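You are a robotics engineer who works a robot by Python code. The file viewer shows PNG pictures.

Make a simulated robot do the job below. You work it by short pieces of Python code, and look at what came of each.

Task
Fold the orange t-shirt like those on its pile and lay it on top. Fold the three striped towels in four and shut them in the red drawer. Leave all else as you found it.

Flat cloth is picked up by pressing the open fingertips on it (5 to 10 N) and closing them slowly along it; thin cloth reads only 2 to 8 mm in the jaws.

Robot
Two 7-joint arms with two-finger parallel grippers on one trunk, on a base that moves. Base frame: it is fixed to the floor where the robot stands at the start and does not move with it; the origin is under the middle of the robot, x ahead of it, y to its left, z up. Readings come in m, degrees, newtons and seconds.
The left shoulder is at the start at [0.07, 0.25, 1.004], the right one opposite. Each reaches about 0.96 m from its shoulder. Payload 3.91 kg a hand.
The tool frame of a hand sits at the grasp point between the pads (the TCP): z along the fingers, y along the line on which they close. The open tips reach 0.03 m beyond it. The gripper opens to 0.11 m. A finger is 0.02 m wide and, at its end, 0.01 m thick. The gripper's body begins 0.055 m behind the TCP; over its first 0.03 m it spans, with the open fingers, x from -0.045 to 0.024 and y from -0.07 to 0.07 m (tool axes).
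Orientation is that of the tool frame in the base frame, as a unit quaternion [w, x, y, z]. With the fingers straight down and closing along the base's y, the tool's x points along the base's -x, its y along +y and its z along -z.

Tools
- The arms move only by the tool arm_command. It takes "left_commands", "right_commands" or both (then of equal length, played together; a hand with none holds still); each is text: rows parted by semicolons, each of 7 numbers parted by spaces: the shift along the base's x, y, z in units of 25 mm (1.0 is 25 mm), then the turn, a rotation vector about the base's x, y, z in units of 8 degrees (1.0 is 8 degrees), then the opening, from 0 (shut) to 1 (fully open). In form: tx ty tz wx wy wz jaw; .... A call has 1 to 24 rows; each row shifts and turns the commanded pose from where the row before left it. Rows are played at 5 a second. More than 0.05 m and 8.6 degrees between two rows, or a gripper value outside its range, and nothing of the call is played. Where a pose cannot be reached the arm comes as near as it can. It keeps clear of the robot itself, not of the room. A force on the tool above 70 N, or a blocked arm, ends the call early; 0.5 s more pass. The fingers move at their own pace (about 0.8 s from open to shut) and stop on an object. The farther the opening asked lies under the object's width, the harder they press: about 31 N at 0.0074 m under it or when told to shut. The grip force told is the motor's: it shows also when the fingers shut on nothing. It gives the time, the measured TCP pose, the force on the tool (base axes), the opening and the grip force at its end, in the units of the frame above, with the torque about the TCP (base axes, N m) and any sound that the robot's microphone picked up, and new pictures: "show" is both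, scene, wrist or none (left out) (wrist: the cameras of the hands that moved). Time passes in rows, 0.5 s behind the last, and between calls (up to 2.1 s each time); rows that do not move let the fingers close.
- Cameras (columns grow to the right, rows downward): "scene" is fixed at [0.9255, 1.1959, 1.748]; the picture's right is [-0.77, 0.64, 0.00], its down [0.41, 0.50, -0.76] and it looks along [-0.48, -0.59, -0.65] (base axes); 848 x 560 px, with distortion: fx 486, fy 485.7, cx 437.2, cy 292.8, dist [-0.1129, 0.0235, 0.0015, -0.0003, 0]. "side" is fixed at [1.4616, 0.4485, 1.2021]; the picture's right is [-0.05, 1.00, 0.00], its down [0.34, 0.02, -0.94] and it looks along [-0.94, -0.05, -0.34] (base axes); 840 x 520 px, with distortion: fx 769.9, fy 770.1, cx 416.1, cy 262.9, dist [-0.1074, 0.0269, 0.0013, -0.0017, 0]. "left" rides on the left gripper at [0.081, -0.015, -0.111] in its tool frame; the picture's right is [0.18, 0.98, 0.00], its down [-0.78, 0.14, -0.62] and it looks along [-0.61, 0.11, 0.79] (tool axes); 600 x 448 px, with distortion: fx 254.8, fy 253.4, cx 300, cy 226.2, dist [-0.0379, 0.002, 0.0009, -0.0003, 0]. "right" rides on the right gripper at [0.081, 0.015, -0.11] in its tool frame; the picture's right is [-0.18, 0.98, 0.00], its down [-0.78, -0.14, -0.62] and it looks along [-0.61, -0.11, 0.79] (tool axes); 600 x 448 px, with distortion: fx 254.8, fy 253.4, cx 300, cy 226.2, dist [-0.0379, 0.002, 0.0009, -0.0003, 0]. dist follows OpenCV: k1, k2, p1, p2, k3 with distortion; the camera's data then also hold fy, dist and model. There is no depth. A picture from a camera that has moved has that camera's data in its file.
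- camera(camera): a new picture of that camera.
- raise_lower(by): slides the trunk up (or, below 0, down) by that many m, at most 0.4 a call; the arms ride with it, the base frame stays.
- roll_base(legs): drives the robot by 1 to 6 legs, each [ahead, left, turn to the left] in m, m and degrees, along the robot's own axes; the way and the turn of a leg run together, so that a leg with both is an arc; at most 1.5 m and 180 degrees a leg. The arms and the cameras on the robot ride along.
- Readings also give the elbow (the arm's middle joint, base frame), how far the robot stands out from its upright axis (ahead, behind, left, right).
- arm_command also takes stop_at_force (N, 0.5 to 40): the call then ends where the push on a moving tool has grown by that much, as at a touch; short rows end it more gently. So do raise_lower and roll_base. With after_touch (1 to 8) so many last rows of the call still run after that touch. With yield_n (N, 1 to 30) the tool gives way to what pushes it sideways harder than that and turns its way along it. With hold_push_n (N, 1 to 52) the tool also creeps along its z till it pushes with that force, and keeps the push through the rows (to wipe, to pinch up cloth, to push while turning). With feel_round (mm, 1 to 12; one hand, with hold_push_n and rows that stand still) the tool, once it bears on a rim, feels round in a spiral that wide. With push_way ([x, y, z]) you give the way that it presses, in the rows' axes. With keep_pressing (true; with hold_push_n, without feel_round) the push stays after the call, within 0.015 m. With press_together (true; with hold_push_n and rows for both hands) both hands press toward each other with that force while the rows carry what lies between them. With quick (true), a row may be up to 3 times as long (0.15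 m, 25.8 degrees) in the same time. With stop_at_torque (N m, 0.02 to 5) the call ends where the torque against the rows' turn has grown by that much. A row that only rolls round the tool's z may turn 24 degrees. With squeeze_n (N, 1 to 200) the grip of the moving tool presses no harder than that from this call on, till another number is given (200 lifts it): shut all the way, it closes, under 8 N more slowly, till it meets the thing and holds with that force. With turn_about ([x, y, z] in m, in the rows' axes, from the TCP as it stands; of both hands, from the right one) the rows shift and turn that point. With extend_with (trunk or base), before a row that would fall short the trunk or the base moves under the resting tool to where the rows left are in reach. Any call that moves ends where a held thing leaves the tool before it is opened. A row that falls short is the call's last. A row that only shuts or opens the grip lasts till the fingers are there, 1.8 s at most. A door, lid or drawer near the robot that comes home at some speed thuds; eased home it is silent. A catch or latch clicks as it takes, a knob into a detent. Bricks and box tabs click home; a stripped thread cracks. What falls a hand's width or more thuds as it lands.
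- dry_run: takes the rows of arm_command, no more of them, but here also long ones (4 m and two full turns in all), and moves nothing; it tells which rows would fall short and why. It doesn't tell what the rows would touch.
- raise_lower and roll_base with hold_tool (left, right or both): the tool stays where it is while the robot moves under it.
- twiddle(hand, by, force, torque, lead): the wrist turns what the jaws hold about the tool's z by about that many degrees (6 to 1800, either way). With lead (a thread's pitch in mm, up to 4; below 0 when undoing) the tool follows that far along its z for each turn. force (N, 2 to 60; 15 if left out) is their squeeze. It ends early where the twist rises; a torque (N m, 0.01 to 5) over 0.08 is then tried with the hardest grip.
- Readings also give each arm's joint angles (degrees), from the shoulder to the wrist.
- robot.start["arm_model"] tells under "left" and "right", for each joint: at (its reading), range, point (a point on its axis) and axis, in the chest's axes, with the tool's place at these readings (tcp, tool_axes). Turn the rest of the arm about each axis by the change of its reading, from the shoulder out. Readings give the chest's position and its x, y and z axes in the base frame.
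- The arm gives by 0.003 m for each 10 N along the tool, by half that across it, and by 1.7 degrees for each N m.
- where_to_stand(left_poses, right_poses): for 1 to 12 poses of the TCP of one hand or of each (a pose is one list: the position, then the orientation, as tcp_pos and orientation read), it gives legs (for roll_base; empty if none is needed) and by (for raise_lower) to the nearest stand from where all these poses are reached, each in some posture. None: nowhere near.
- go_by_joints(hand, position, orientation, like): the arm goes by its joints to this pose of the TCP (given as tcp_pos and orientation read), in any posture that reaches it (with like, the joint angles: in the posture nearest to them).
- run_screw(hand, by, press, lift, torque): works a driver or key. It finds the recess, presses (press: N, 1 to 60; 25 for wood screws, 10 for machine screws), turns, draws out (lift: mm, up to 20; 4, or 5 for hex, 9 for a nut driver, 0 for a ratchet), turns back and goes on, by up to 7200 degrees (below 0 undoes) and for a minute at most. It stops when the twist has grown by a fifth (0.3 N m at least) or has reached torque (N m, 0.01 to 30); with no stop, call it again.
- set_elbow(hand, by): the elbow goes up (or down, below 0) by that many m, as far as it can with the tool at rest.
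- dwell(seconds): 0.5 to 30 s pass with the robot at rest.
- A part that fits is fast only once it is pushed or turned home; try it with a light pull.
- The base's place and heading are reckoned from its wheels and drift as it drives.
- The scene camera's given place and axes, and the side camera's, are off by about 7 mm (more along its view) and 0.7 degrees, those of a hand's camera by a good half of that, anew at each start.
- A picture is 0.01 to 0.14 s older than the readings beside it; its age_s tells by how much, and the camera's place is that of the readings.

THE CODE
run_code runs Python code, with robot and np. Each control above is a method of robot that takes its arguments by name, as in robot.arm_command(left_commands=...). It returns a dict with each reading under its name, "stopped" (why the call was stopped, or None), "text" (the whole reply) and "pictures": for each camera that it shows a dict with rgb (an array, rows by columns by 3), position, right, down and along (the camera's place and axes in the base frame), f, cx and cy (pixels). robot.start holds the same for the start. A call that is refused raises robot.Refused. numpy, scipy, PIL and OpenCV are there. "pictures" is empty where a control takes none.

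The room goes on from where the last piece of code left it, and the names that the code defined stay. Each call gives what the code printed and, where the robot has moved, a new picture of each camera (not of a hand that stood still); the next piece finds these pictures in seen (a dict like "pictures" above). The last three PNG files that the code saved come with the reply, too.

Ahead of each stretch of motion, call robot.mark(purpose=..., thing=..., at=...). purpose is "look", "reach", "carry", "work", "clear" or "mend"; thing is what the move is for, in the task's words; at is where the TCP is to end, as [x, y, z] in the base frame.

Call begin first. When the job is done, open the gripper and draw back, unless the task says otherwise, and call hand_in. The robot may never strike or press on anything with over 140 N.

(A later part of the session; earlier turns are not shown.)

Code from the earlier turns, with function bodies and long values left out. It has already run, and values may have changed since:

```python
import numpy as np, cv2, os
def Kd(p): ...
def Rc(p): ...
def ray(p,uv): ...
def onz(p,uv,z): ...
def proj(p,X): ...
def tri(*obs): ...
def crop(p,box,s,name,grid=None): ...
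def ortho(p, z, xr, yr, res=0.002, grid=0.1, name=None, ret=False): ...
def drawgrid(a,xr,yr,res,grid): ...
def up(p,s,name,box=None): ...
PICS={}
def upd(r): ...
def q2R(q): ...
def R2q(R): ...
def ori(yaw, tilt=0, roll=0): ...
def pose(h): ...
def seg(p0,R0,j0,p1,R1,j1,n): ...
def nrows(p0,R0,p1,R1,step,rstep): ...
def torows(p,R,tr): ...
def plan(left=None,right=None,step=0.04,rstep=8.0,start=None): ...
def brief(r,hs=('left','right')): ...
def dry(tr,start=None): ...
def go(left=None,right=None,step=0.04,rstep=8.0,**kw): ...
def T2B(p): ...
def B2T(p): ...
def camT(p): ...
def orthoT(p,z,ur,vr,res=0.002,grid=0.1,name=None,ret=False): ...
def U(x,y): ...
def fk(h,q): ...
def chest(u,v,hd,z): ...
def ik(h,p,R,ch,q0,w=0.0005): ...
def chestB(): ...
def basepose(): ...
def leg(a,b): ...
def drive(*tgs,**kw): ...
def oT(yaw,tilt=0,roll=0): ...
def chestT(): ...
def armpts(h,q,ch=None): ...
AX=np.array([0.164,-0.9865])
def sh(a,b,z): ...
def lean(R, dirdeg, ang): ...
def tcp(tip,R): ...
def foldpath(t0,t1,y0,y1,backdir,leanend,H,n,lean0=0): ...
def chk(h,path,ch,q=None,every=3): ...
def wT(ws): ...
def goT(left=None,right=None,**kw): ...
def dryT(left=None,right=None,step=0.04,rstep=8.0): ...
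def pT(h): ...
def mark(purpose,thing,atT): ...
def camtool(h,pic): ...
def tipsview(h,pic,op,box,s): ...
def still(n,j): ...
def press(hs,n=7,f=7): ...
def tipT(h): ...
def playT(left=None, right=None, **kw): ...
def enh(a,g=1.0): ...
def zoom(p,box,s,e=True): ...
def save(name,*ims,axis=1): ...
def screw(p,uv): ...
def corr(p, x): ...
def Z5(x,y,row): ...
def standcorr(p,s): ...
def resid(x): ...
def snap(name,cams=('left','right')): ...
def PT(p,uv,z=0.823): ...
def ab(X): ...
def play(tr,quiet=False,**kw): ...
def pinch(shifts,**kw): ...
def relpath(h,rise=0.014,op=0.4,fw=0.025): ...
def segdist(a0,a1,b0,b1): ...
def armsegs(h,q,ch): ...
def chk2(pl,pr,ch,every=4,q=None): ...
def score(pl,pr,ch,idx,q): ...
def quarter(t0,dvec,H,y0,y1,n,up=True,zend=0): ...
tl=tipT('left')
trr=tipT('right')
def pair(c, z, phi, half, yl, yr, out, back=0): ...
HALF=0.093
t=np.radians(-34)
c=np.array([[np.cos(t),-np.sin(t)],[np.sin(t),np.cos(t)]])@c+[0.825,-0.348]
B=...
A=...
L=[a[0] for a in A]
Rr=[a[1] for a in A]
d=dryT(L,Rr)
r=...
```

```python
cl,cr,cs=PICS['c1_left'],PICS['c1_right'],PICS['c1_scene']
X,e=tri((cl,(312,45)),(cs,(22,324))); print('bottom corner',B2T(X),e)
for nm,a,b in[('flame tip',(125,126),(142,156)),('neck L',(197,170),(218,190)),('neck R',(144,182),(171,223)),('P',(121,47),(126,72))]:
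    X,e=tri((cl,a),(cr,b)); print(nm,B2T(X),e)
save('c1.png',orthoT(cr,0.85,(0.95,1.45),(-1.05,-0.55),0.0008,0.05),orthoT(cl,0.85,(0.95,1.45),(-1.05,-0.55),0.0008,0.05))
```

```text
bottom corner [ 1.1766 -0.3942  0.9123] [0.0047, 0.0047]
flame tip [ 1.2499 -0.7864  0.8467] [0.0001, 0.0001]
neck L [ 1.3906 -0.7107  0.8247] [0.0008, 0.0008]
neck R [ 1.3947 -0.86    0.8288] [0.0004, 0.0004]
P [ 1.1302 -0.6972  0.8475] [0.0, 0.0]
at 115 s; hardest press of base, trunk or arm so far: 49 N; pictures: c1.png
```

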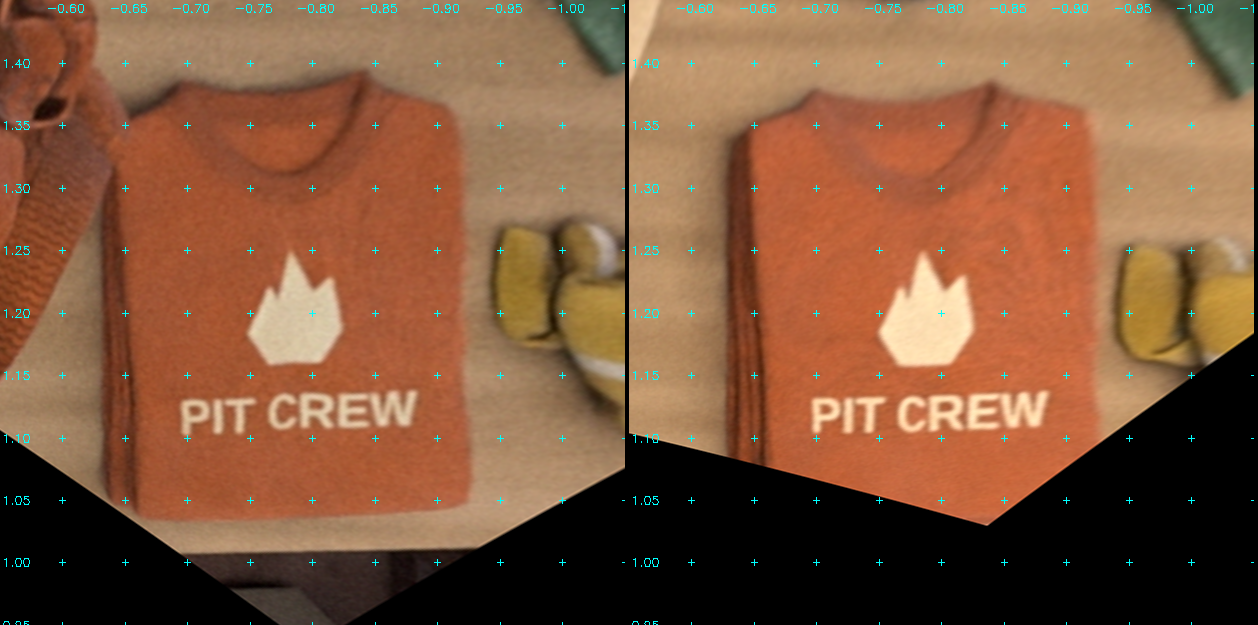

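```python
mark('carry','orange t-shirt',[1.04,-0.88,1.2])
b=basepose(); r=drive((b[0],b[1],-23))
print(pT('left')[0],pT('right')[0])
B=[pair((1.04,-0.786),1.17,-178.0,HALF,0,0,10)]
L=[a[0] for a in B];Rr=[a[1] for a in B]
d=dryT(L,Rr)
if 'every row' in d['text'] and not r['stopped']:
    r=goT(L,Rr,step=0.018,rstep=4)
    snap('c2',('left','right','scene'))
    save('c1.png',zoom(PICS['c2_scene'],(0,130,160,340),4,False))
```

```text
legs [[0.0, 0.0, -31.9]] stopped None now [  0.83   -0.349 -23.   ]
[ 1.1134 -0.5913  1.225 ] [ 1.2286 -0.7502  1.2259]
every row is in reach
t 120.7 chest z 1.2792 []
  left T=[ 1.0348 -0.6879  1.1989] err=[-0.0017 -0.0004 -0.0006] 0.1deg F=[1.2, -0.4, -0.5] open=0.0077 elbowT=[ 1.3  -0.4   1.33] q=[ 96. -14. -78. 102.  90. -93.  51.]
  right T=[ 1.0421 -0.8857  1.1996] err=[-0.001  -0.0018  0.0001] 0.1deg F=[0.2, 0.8, -0.6] open=0.0071 elbowT=[ 0.69 -0.99  1.29] q=[  98.   85.  -80.  122.  110. -102.  106.]
at 122 s; hardest press of base, trunk or arm so far: 49 N; pictures: scene, right, left, side, c1.png
```

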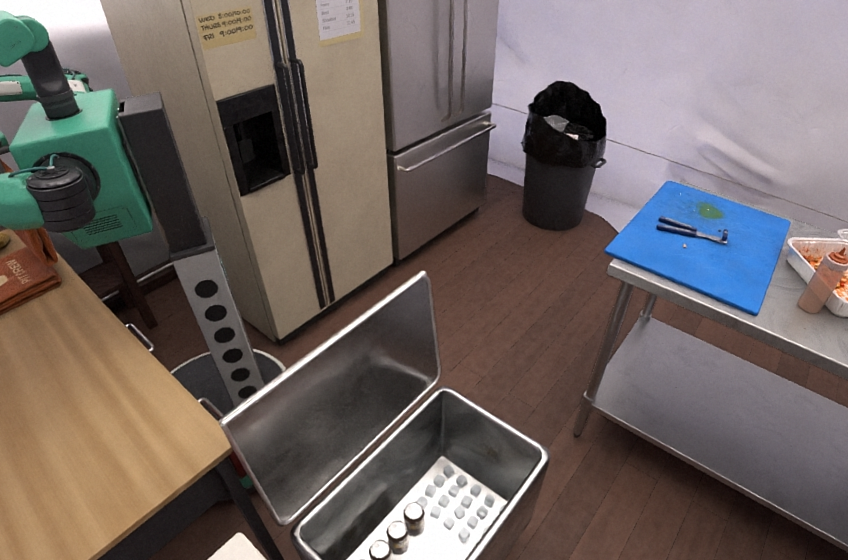

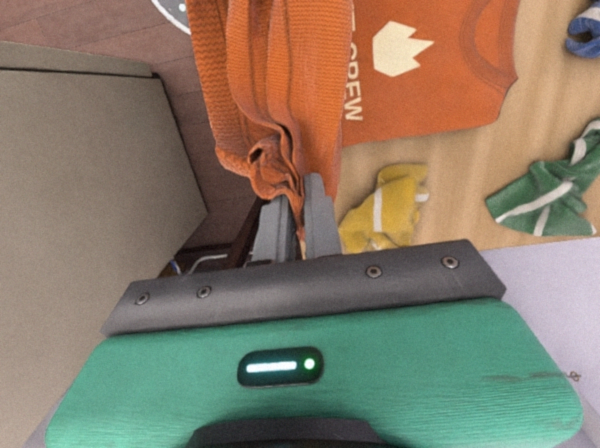

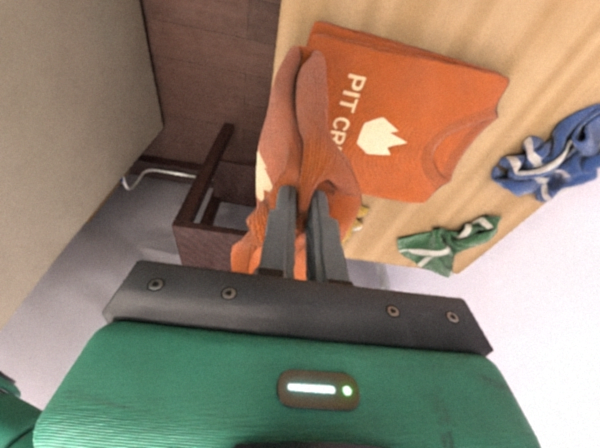

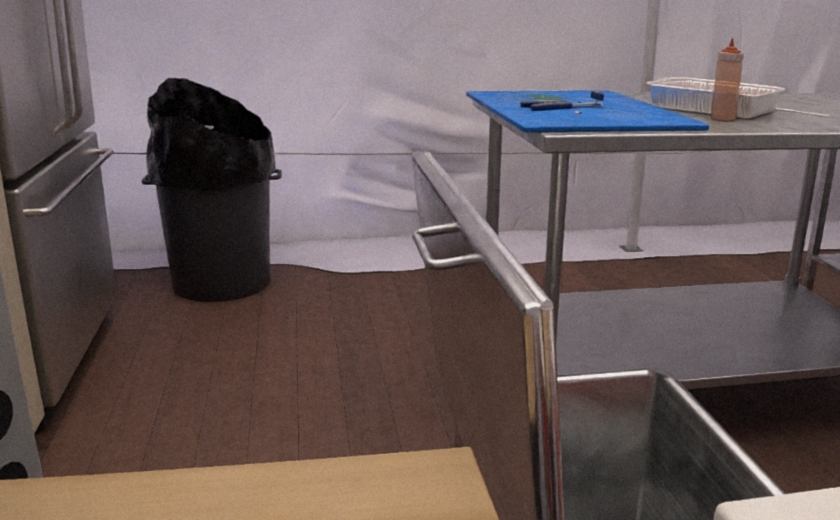

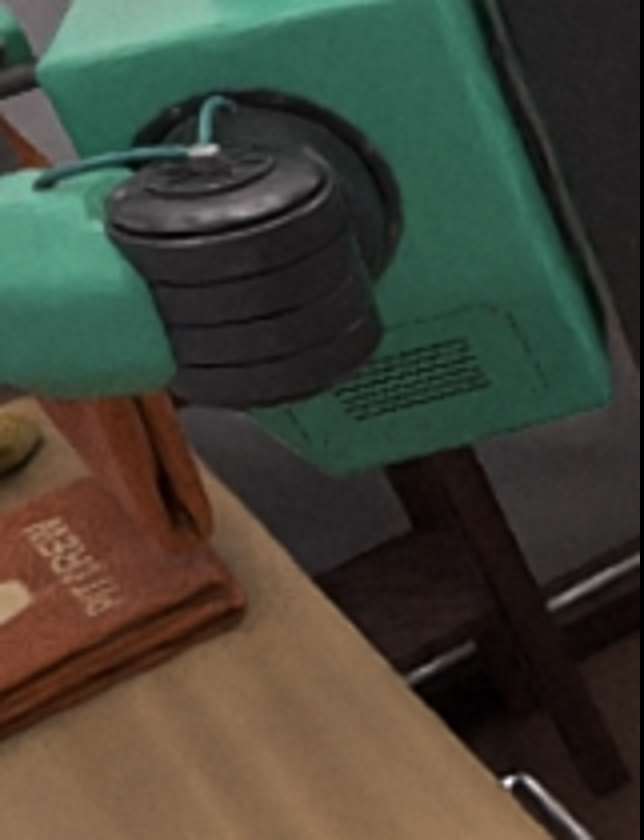

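```python
cl,cr,cs=PICS['c2_left'],PICS['c2_right'],PICS['c2_scene']
X,e=tri((cl,(312,47)),(cs,(48,267))); print('bottom corner',B2T(X),e)
save('c1.png',orthoT(cr,0.847,(0.95,1.45),(-1.05,-0.55),0.0008,0.05),orthoT(cl,0.847,(0.95,1.45),(-1.05,-0.55),0.0008,0.05))
save('c2.png',orthoT(cl,0.835,(1.0,1.75),(-1.3,-0.55),0.001,0.05),orthoT(cr,0.835,(1.0,1.75),(-1.3,-0.85),0.001,0.05))
```

```text
bottom corner [ 1.0345 -0.6685  0.8854] [0.0044, 0.0044]
at 122 s; hardest press of base, trunk or arm so far: 49 N; pictures: c1.png, c2.png
```

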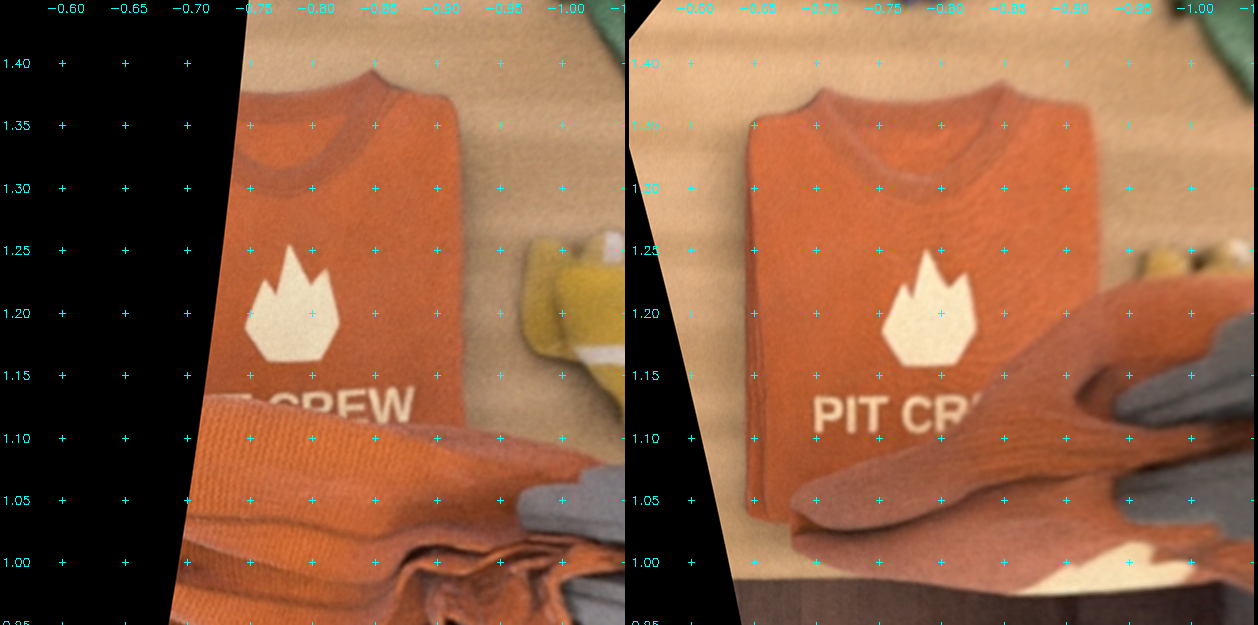

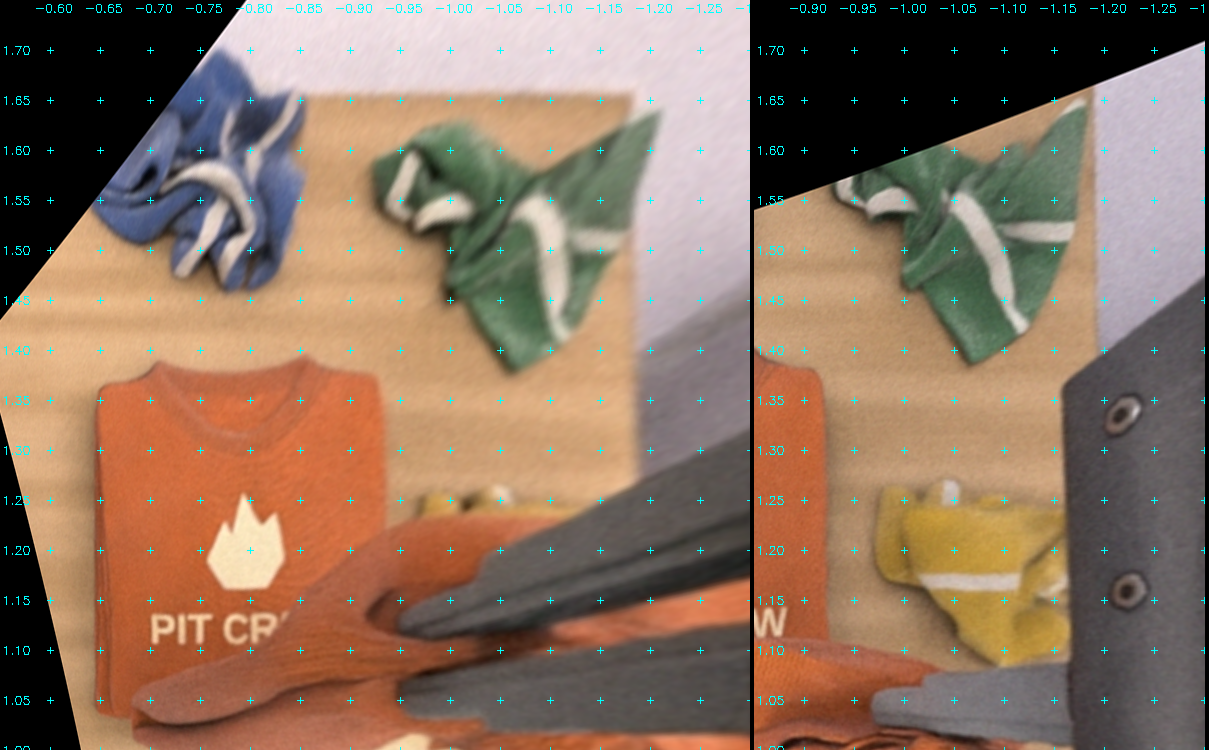

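```python
def cen(u): return (u,-0.787+(u-1.04)*0.022)
B=[pair(cen(1.052),1.143,-178.3,HALF,0,0,10),pair(cen(1.085),1.118,-178.3,HALF,0,0,10,2),pair(cen(1.14),1.072,-178.3,HALF,4,-4,10,6),pair(cen(1.21),1.01,-178.3,HALF,10,-10,10,12),pair(cen(1.27),0.95,-178.3,HALF,16,-16,9,18)]
L=[a[0] for a in B];Rr=[a[1] for a in B]
mark('carry','orange t-shirt',[1.345,-0.88,0.90])
d=dryT(L,Rr)
if 'every row' in d['text']:
    r=goT(L,Rr,step=0.018,rstep=4)
    snap('c3',('left','right','scene'))
    save('c1.png',zoom(PICS['c3_scene'],(0,200,120,340),6,False))
    orthoT(PICS['c3_left'],0.857,(0.95,1.45),(-1.05,-0.55),0.0008,0.05,'c2.png')
```

```text
every row is in reach
t 127.4 chest z 1.2791 []
  left T=[ 1.2774 -0.6851  0.9794] err=[ 0.0013 -0.0009  0.0012] 0.1deg F=[0.5, -1.5, 0.2] open=0.0077 elbowT=[ 1.35 -0.28  1.17] q=[ 73.   5. -85.  79.  89. -79.  23.]
  right T=[ 1.2837 -0.8797  0.9787] err=[ 0.0016 -0.0001  0.0005] 0.3deg F=[-0.4, 1.0, -0.1] open=0.007 elbowT=[ 0.98 -0.96  1.24] q=[ 83.  42. -97.  76. 100. -93. 116.]
at 128 s; hardest press of base, trunk or arm so far: 49 N; pictures: scene, right, left, side, c1.png, c2.png
```

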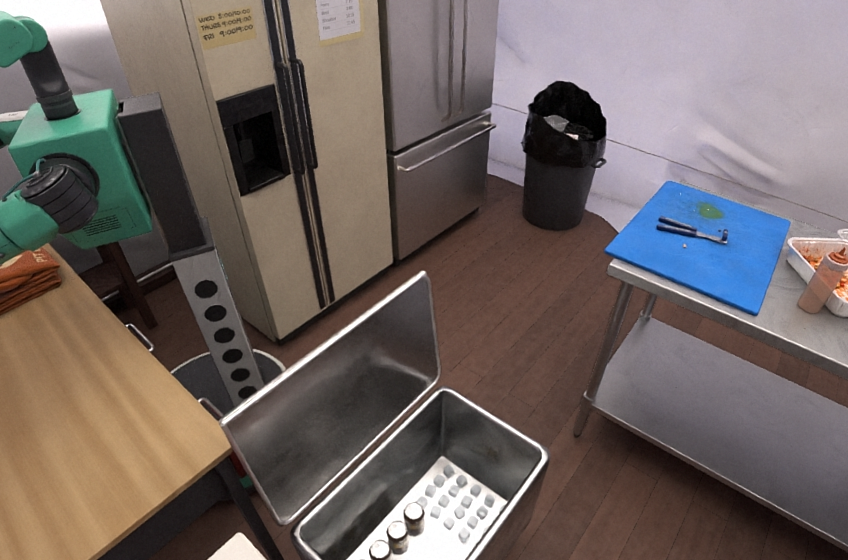

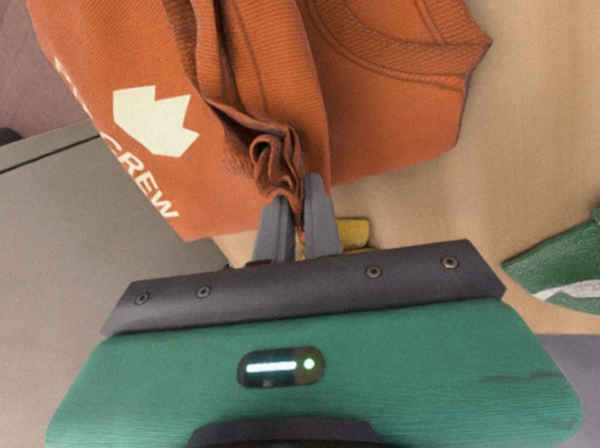

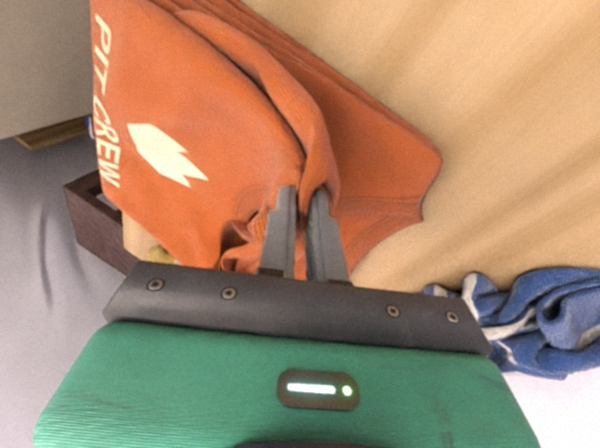

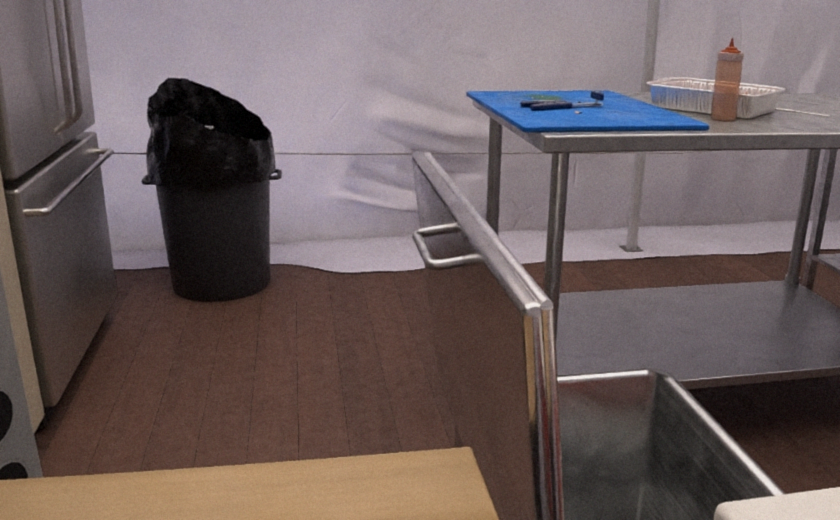

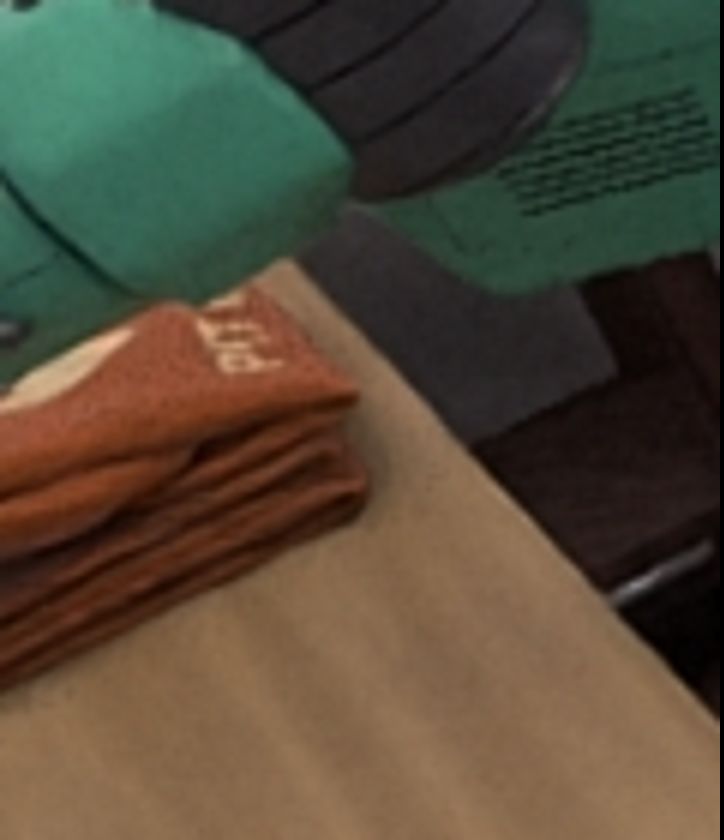

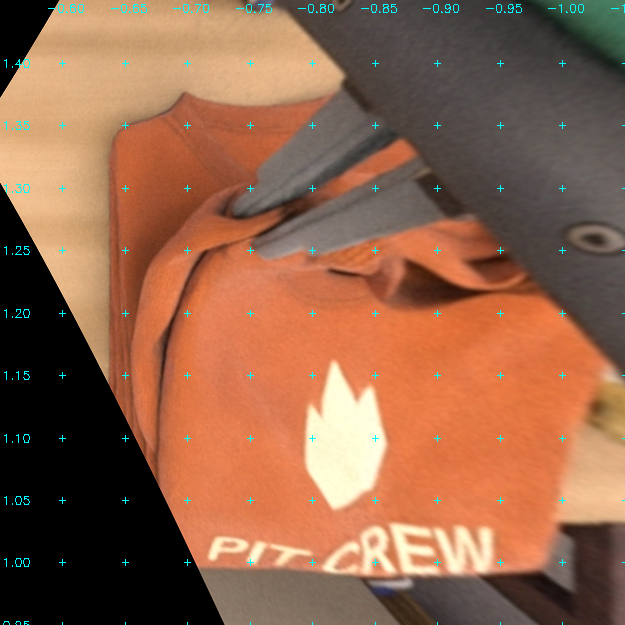

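```python
B=[pair(cen(1.305),0.91,-178.3,0.095,22,-22,9,25),pair(cen(1.326),0.885,-178.3,0.096,26,-26,9,30),pair(cen(1.336),0.868,-178.3,0.097,30,-30,9,33)]
L=[a[0] for a in B];Rr=[a[1] for a in B]
d=dryT(L,Rr)
if 'every row' in d['text']:
    r=goT(L,Rr,step=0.015,rstep=4)
    snap('c4',('left','right','scene'))
    save('c1.png',zoom(PICS['c4_left'],(100,20,460,290),1.9),zoom(PICS['c4_right'],(100,20,460,290),1.9))
    save('c2.png',zoom(PICS['c4_scene'],(0,200,120,340),5,False))
```

```text
every row is in reach
t 130.0 chest z 1.2797 []
  left T=[ 1.3479 -0.6777  0.8933] err=[-0.0013  0.0004  0.0004] 0.3deg F=[-0.7, -2.4, 3.7] open=0.0082 elbowT=[ 1.32 -0.3   1.12] q=[ 66.   1. -81.  51. 100. -82.  12.]
  right T=[ 1.3555 -0.8824  0.8936] err=[ 0.0005 -0.0006  0.0007] 0.3deg F=[-2.6, -0.3, 3.6] open=0.0073 elbowT=[ 1.12 -0.82  1.17] q=[  75.   14. -101.   26.   99. -105.  110.]
at 130 s; hardest press of base, trunk or arm so far: 49 N; pictures: scene, right, left, side, c1.png, c2.png
```

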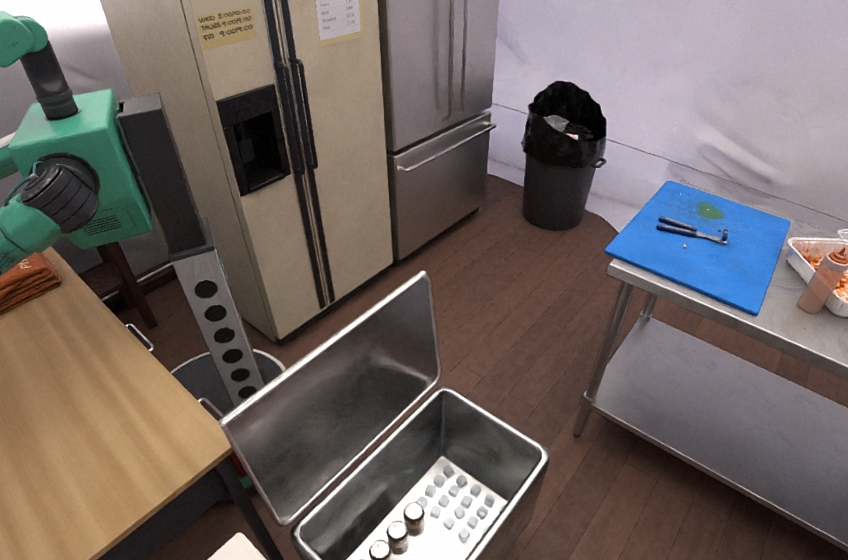

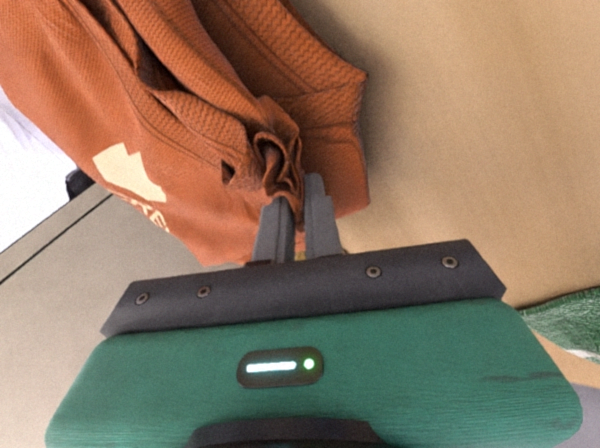

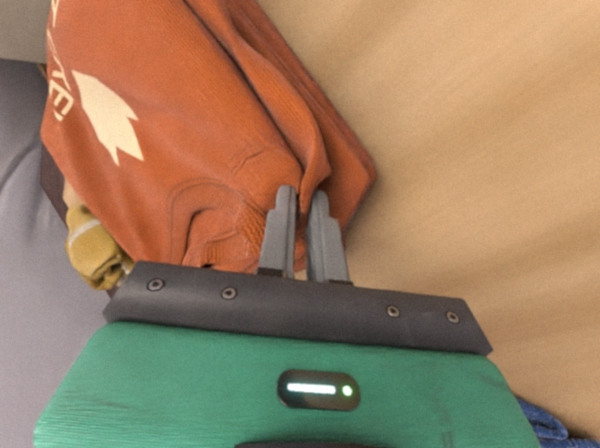

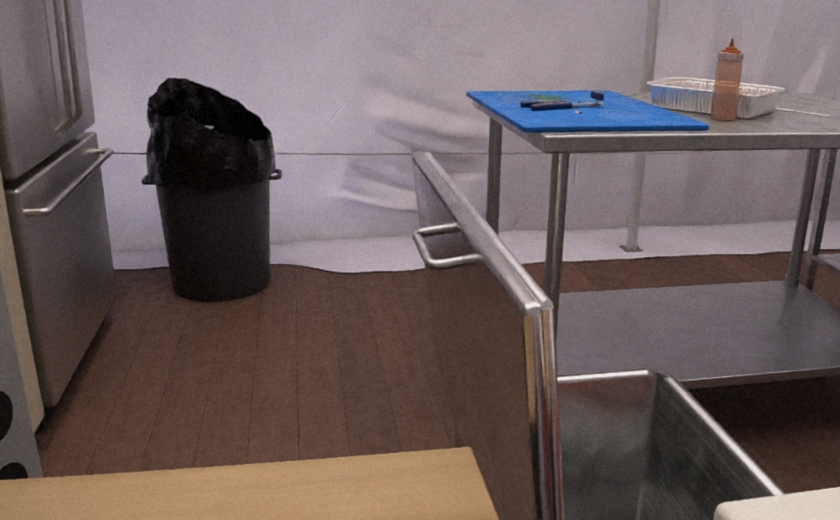

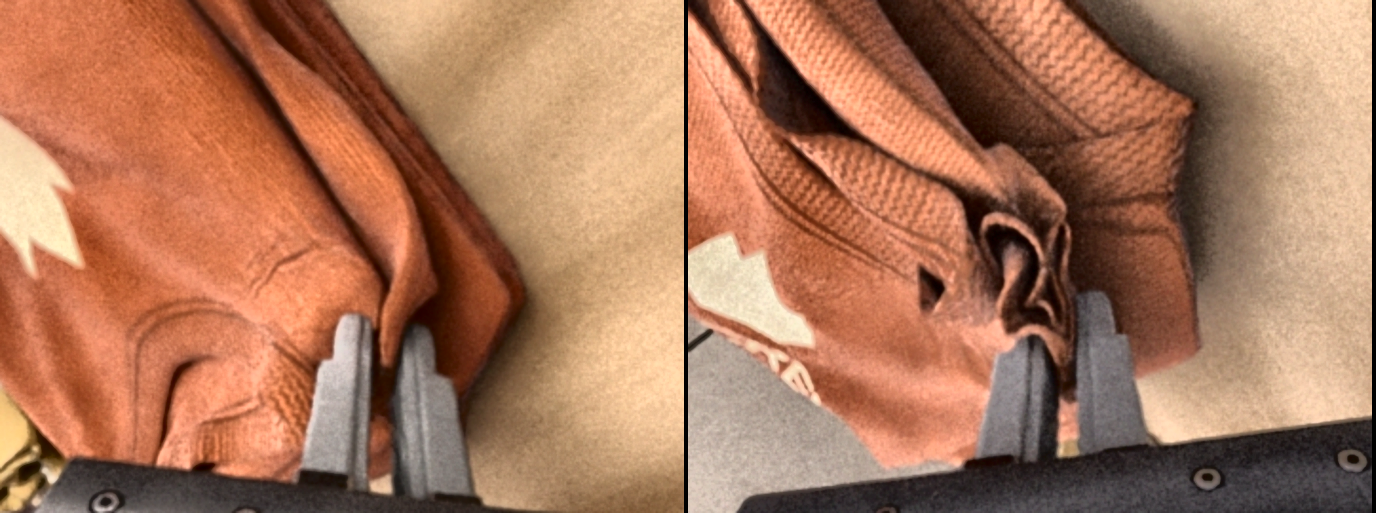

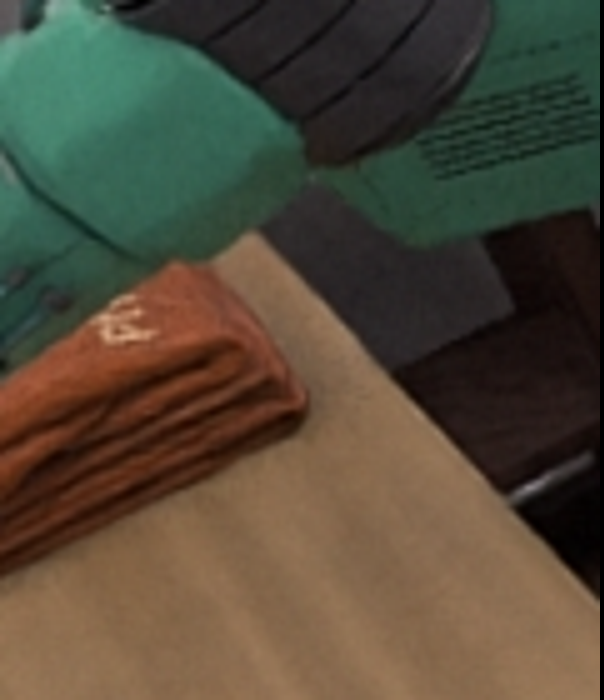

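```python
mark('clear','orange t-shirt',[1.28,-0.9,1.08])
pL,RL=pT('left'); pR,RR=pT('right')
def rel2(p,R,sv):
    return [(p+[.003,sv*.002,.004],R,0.13),(p+[.007,sv*.005,.008],R,0.22),(p+[.012,sv*.008,.012],R,0.28),(p+[.018,sv*.012,.035],R,0.3)]
L=rel2(pL,RL,1)+[([1.31,-0.63,1.06],ori(-70),0.5)]
Rr=rel2(pR,RR,-1)+[([1.30,-0.93,1.06],ori(-80),0.5)]
d=dryT(L,Rr)
if 'every row' in d['text']:
    r=goT(L,Rr,step=0.03)
    snap('c5',('left','right','scene'))
    orthoT(PICS['c5_left'],0.865,(0.95,1.45),(-1.05,-0.55),0.0006,0.05,'c2.png')
    save('c1.png',zoom(PICS['c5_scene'],(0,200,120,340),5,False))
```

```text
every row is in reach
t 132.7 chest z 1.2788 []
  left T=[ 1.3103 -0.6297  1.0599] err=[ 0.0002  0.0003 -0.0001] 0.5deg F=[0.2, -0.1, -0.3] open=0.0553 elbowT=[ 1.37 -0.26  1.25] q=[ 86.   9. -89.  89.  85. -90.  33.]
  right T=[ 1.299  -0.9302  1.0602] err=[-0.0009 -0.0004  0.0002] 0.1deg F=[0.1, 0.2, 0.1] open=0.0553 elbowT=[ 0.93 -0.98  1.28] q=[ 92.  50. -96.  85.  91. -85.  92.]
at 133 s; hardest press of base, trunk or arm so far: 49 N; pictures: scene, right, left, side, c2.png, c1.png
```

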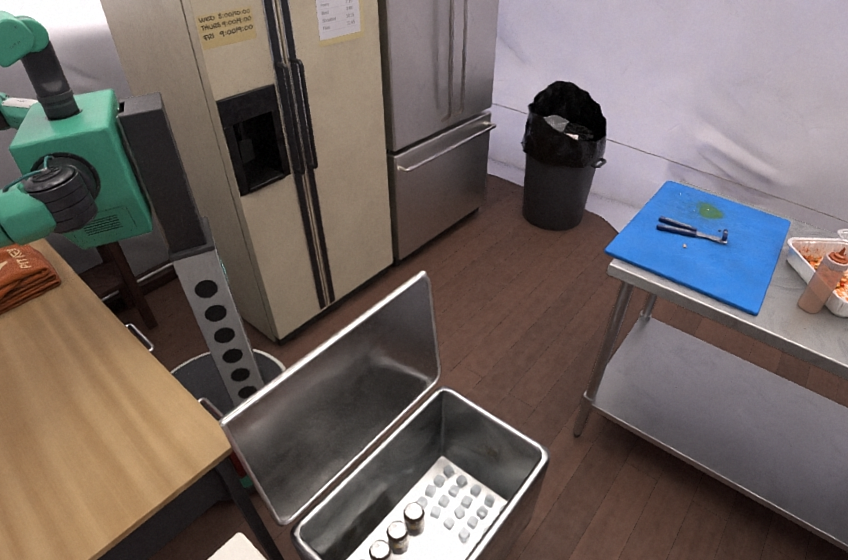

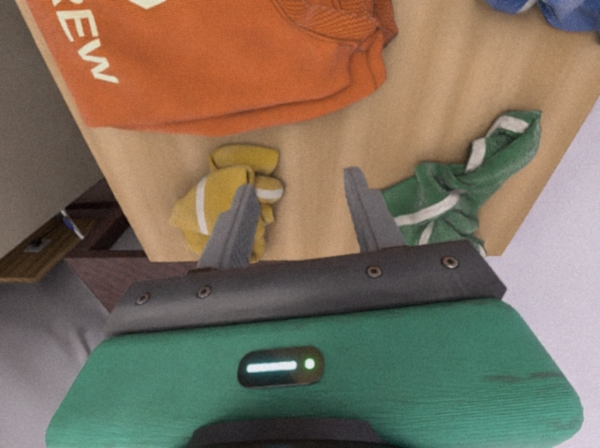

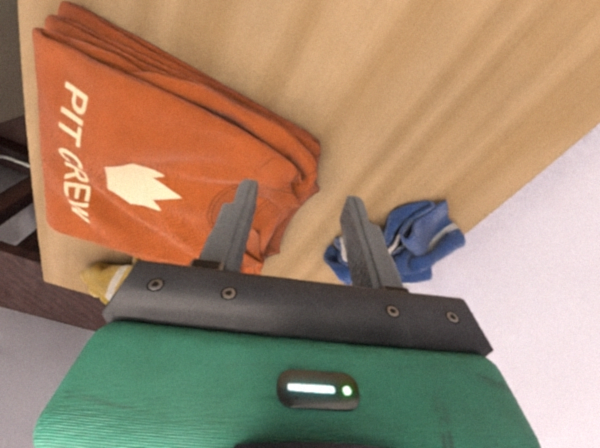

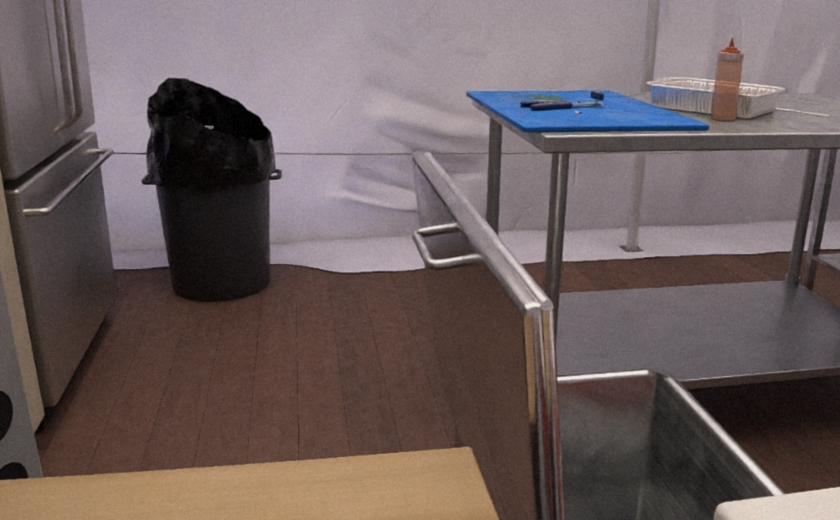

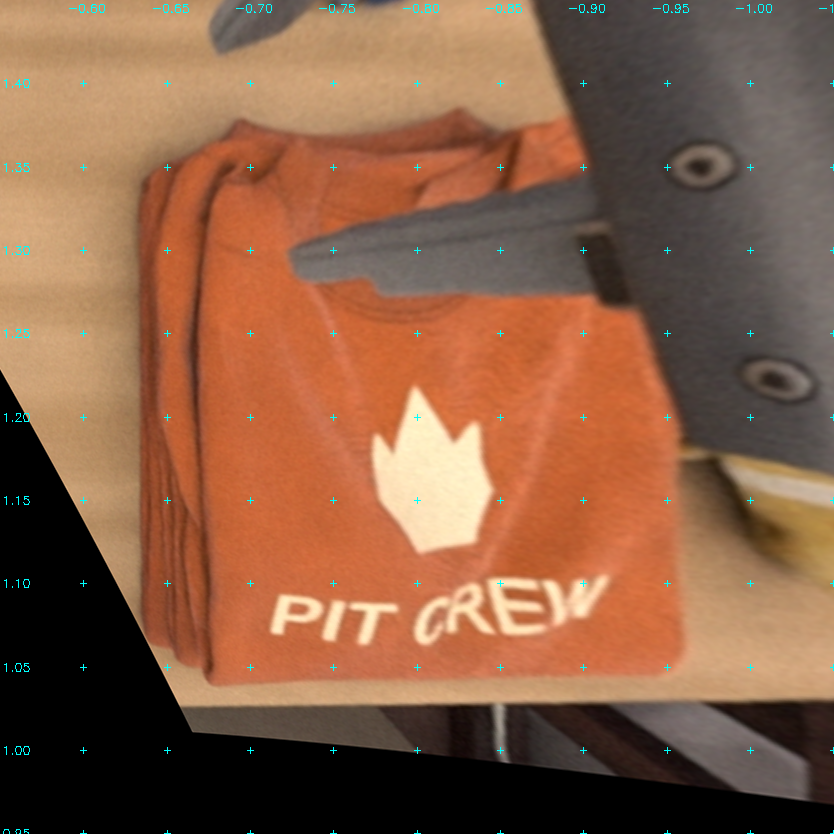

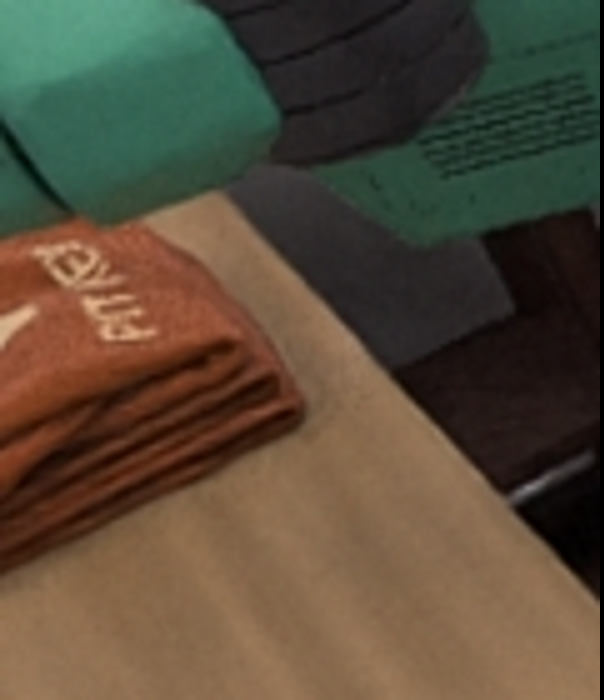

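```python
cl,cr,cs=PICS['c5_left'],PICS['c5_right'],PICS['c5_scene']
crop(cl,(20,0,340,280),3.5,'c1.png',20)
crop(cr,(30,0,410,150),3,'c2.png',20)
crop(cs,(0,235,70,320),10,'c3.png',10)
```

```text
at 133 s; hardest press of base, trunk or arm so far: 49 N; pictures: c1.png, c2.png, c3.png
```

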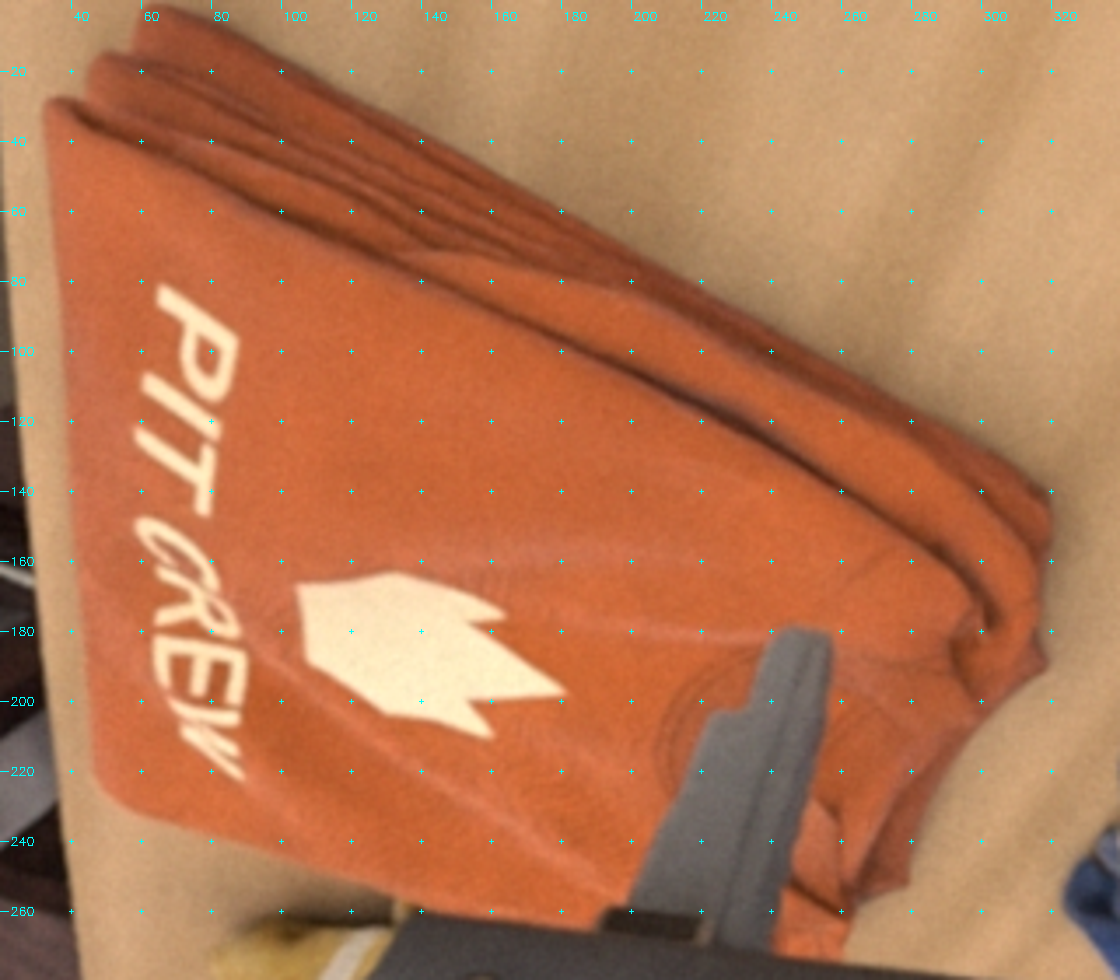

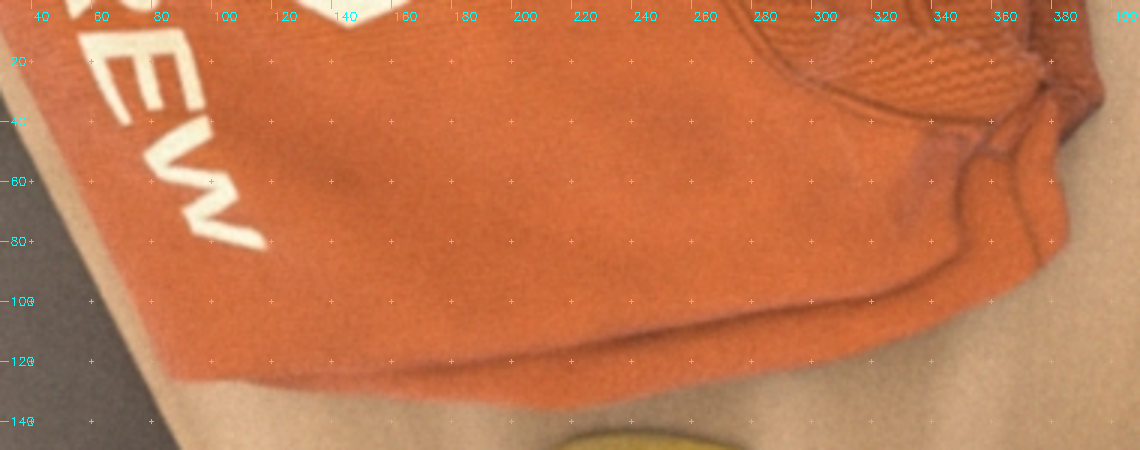

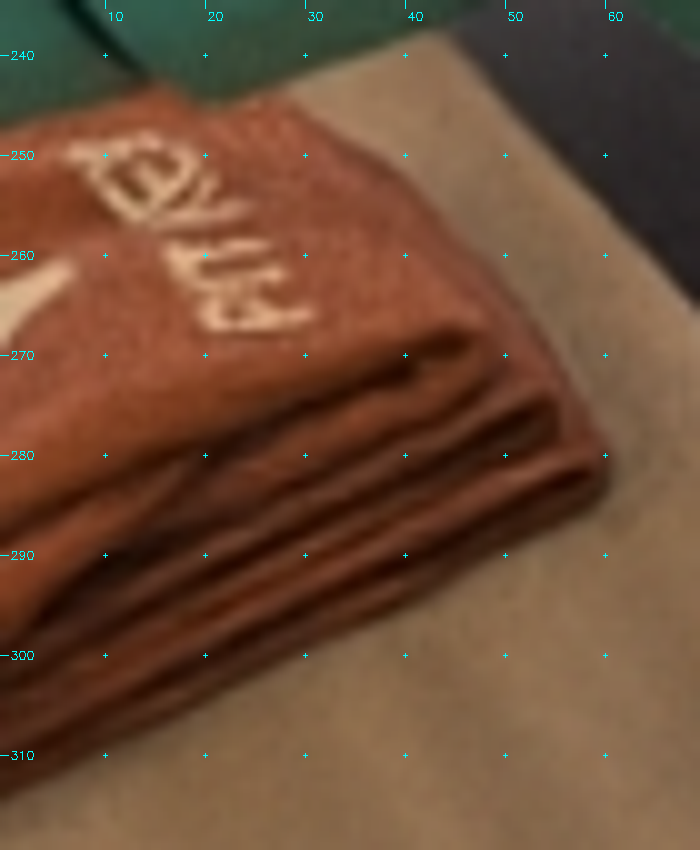

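```python
for nm,obs in {'W tip':[(cl,(89,221.5)),(cr,(118,82))],'E top left':[(cl,(89.5,186)),(cr,(89,10))],'E bottom left':[(cl,(64,184)),(cr,(56,11))],'flame side':[(cl,(130,203)),(cr,(146,8))],'near right corner':[(cl,(50,226)),(cr,(86,125))],
 'P foot':[(cl,(66,82)),(cs,(30.5,266.5))],'near left corner':[(cl,(34,29)),(cs,(48,268))],'flame bl':[(cl,(105,167)),(cs,(7,261))],'pile neck':[(cl,(279,252)),(cr,(397,33))]}.items():
    X,e=tri(*obs); print(nm,B2T(X),e)
```

```text
W tip [ 1.117  -0.8868  0.8859] [0.0008, 0.0008]
E top left [ 1.111  -0.8282  0.88  ] [0.0004, 0.0004]
E bottom left [ 1.0895 -0.8283  0.8931] [0.0007, 0.0007]
flame side [ 1.163  -0.8291  0.8804] [0.0011, 0.0011]
near right corner [ 1.0634 -0.9278  0.8849] [0.0005, 0.0005]
P foot [ 1.0753 -0.7076  0.8854] [0.0081, 0.0081]
near left corner [ 1.0362 -0.6777  0.8709] [0.0076, 0.0076]
flame bl [ 1.1232 -0.7836  0.8965] [0.0109, 0.0109]
pile neck [ 1.3994 -0.85    0.8376] [0.0034, 0.0034]
at 133 s; hardest press of base, trunk or arm so far: 49 N; pictures: none, as the robot has not moved
```

```python
save('c1.png',zoom(cl,(180,110,340,290),5))
save('c2.png',zoom(cr,(240,0,410,140),6))
save('c3.png',enh(orthoT(cl,0.88,(0.98,1.45),(-1.0,-0.58),0.0007,0.05)),enh(orthoT(cr,0.88,(0.98,1.45),(-1.0,-0.58),0.0007,0.05)))
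```

```text
at 133 s; hardest press of base, trunk or arm so far: 49 N; pictures: c1.png, c2.png, c3.png
```

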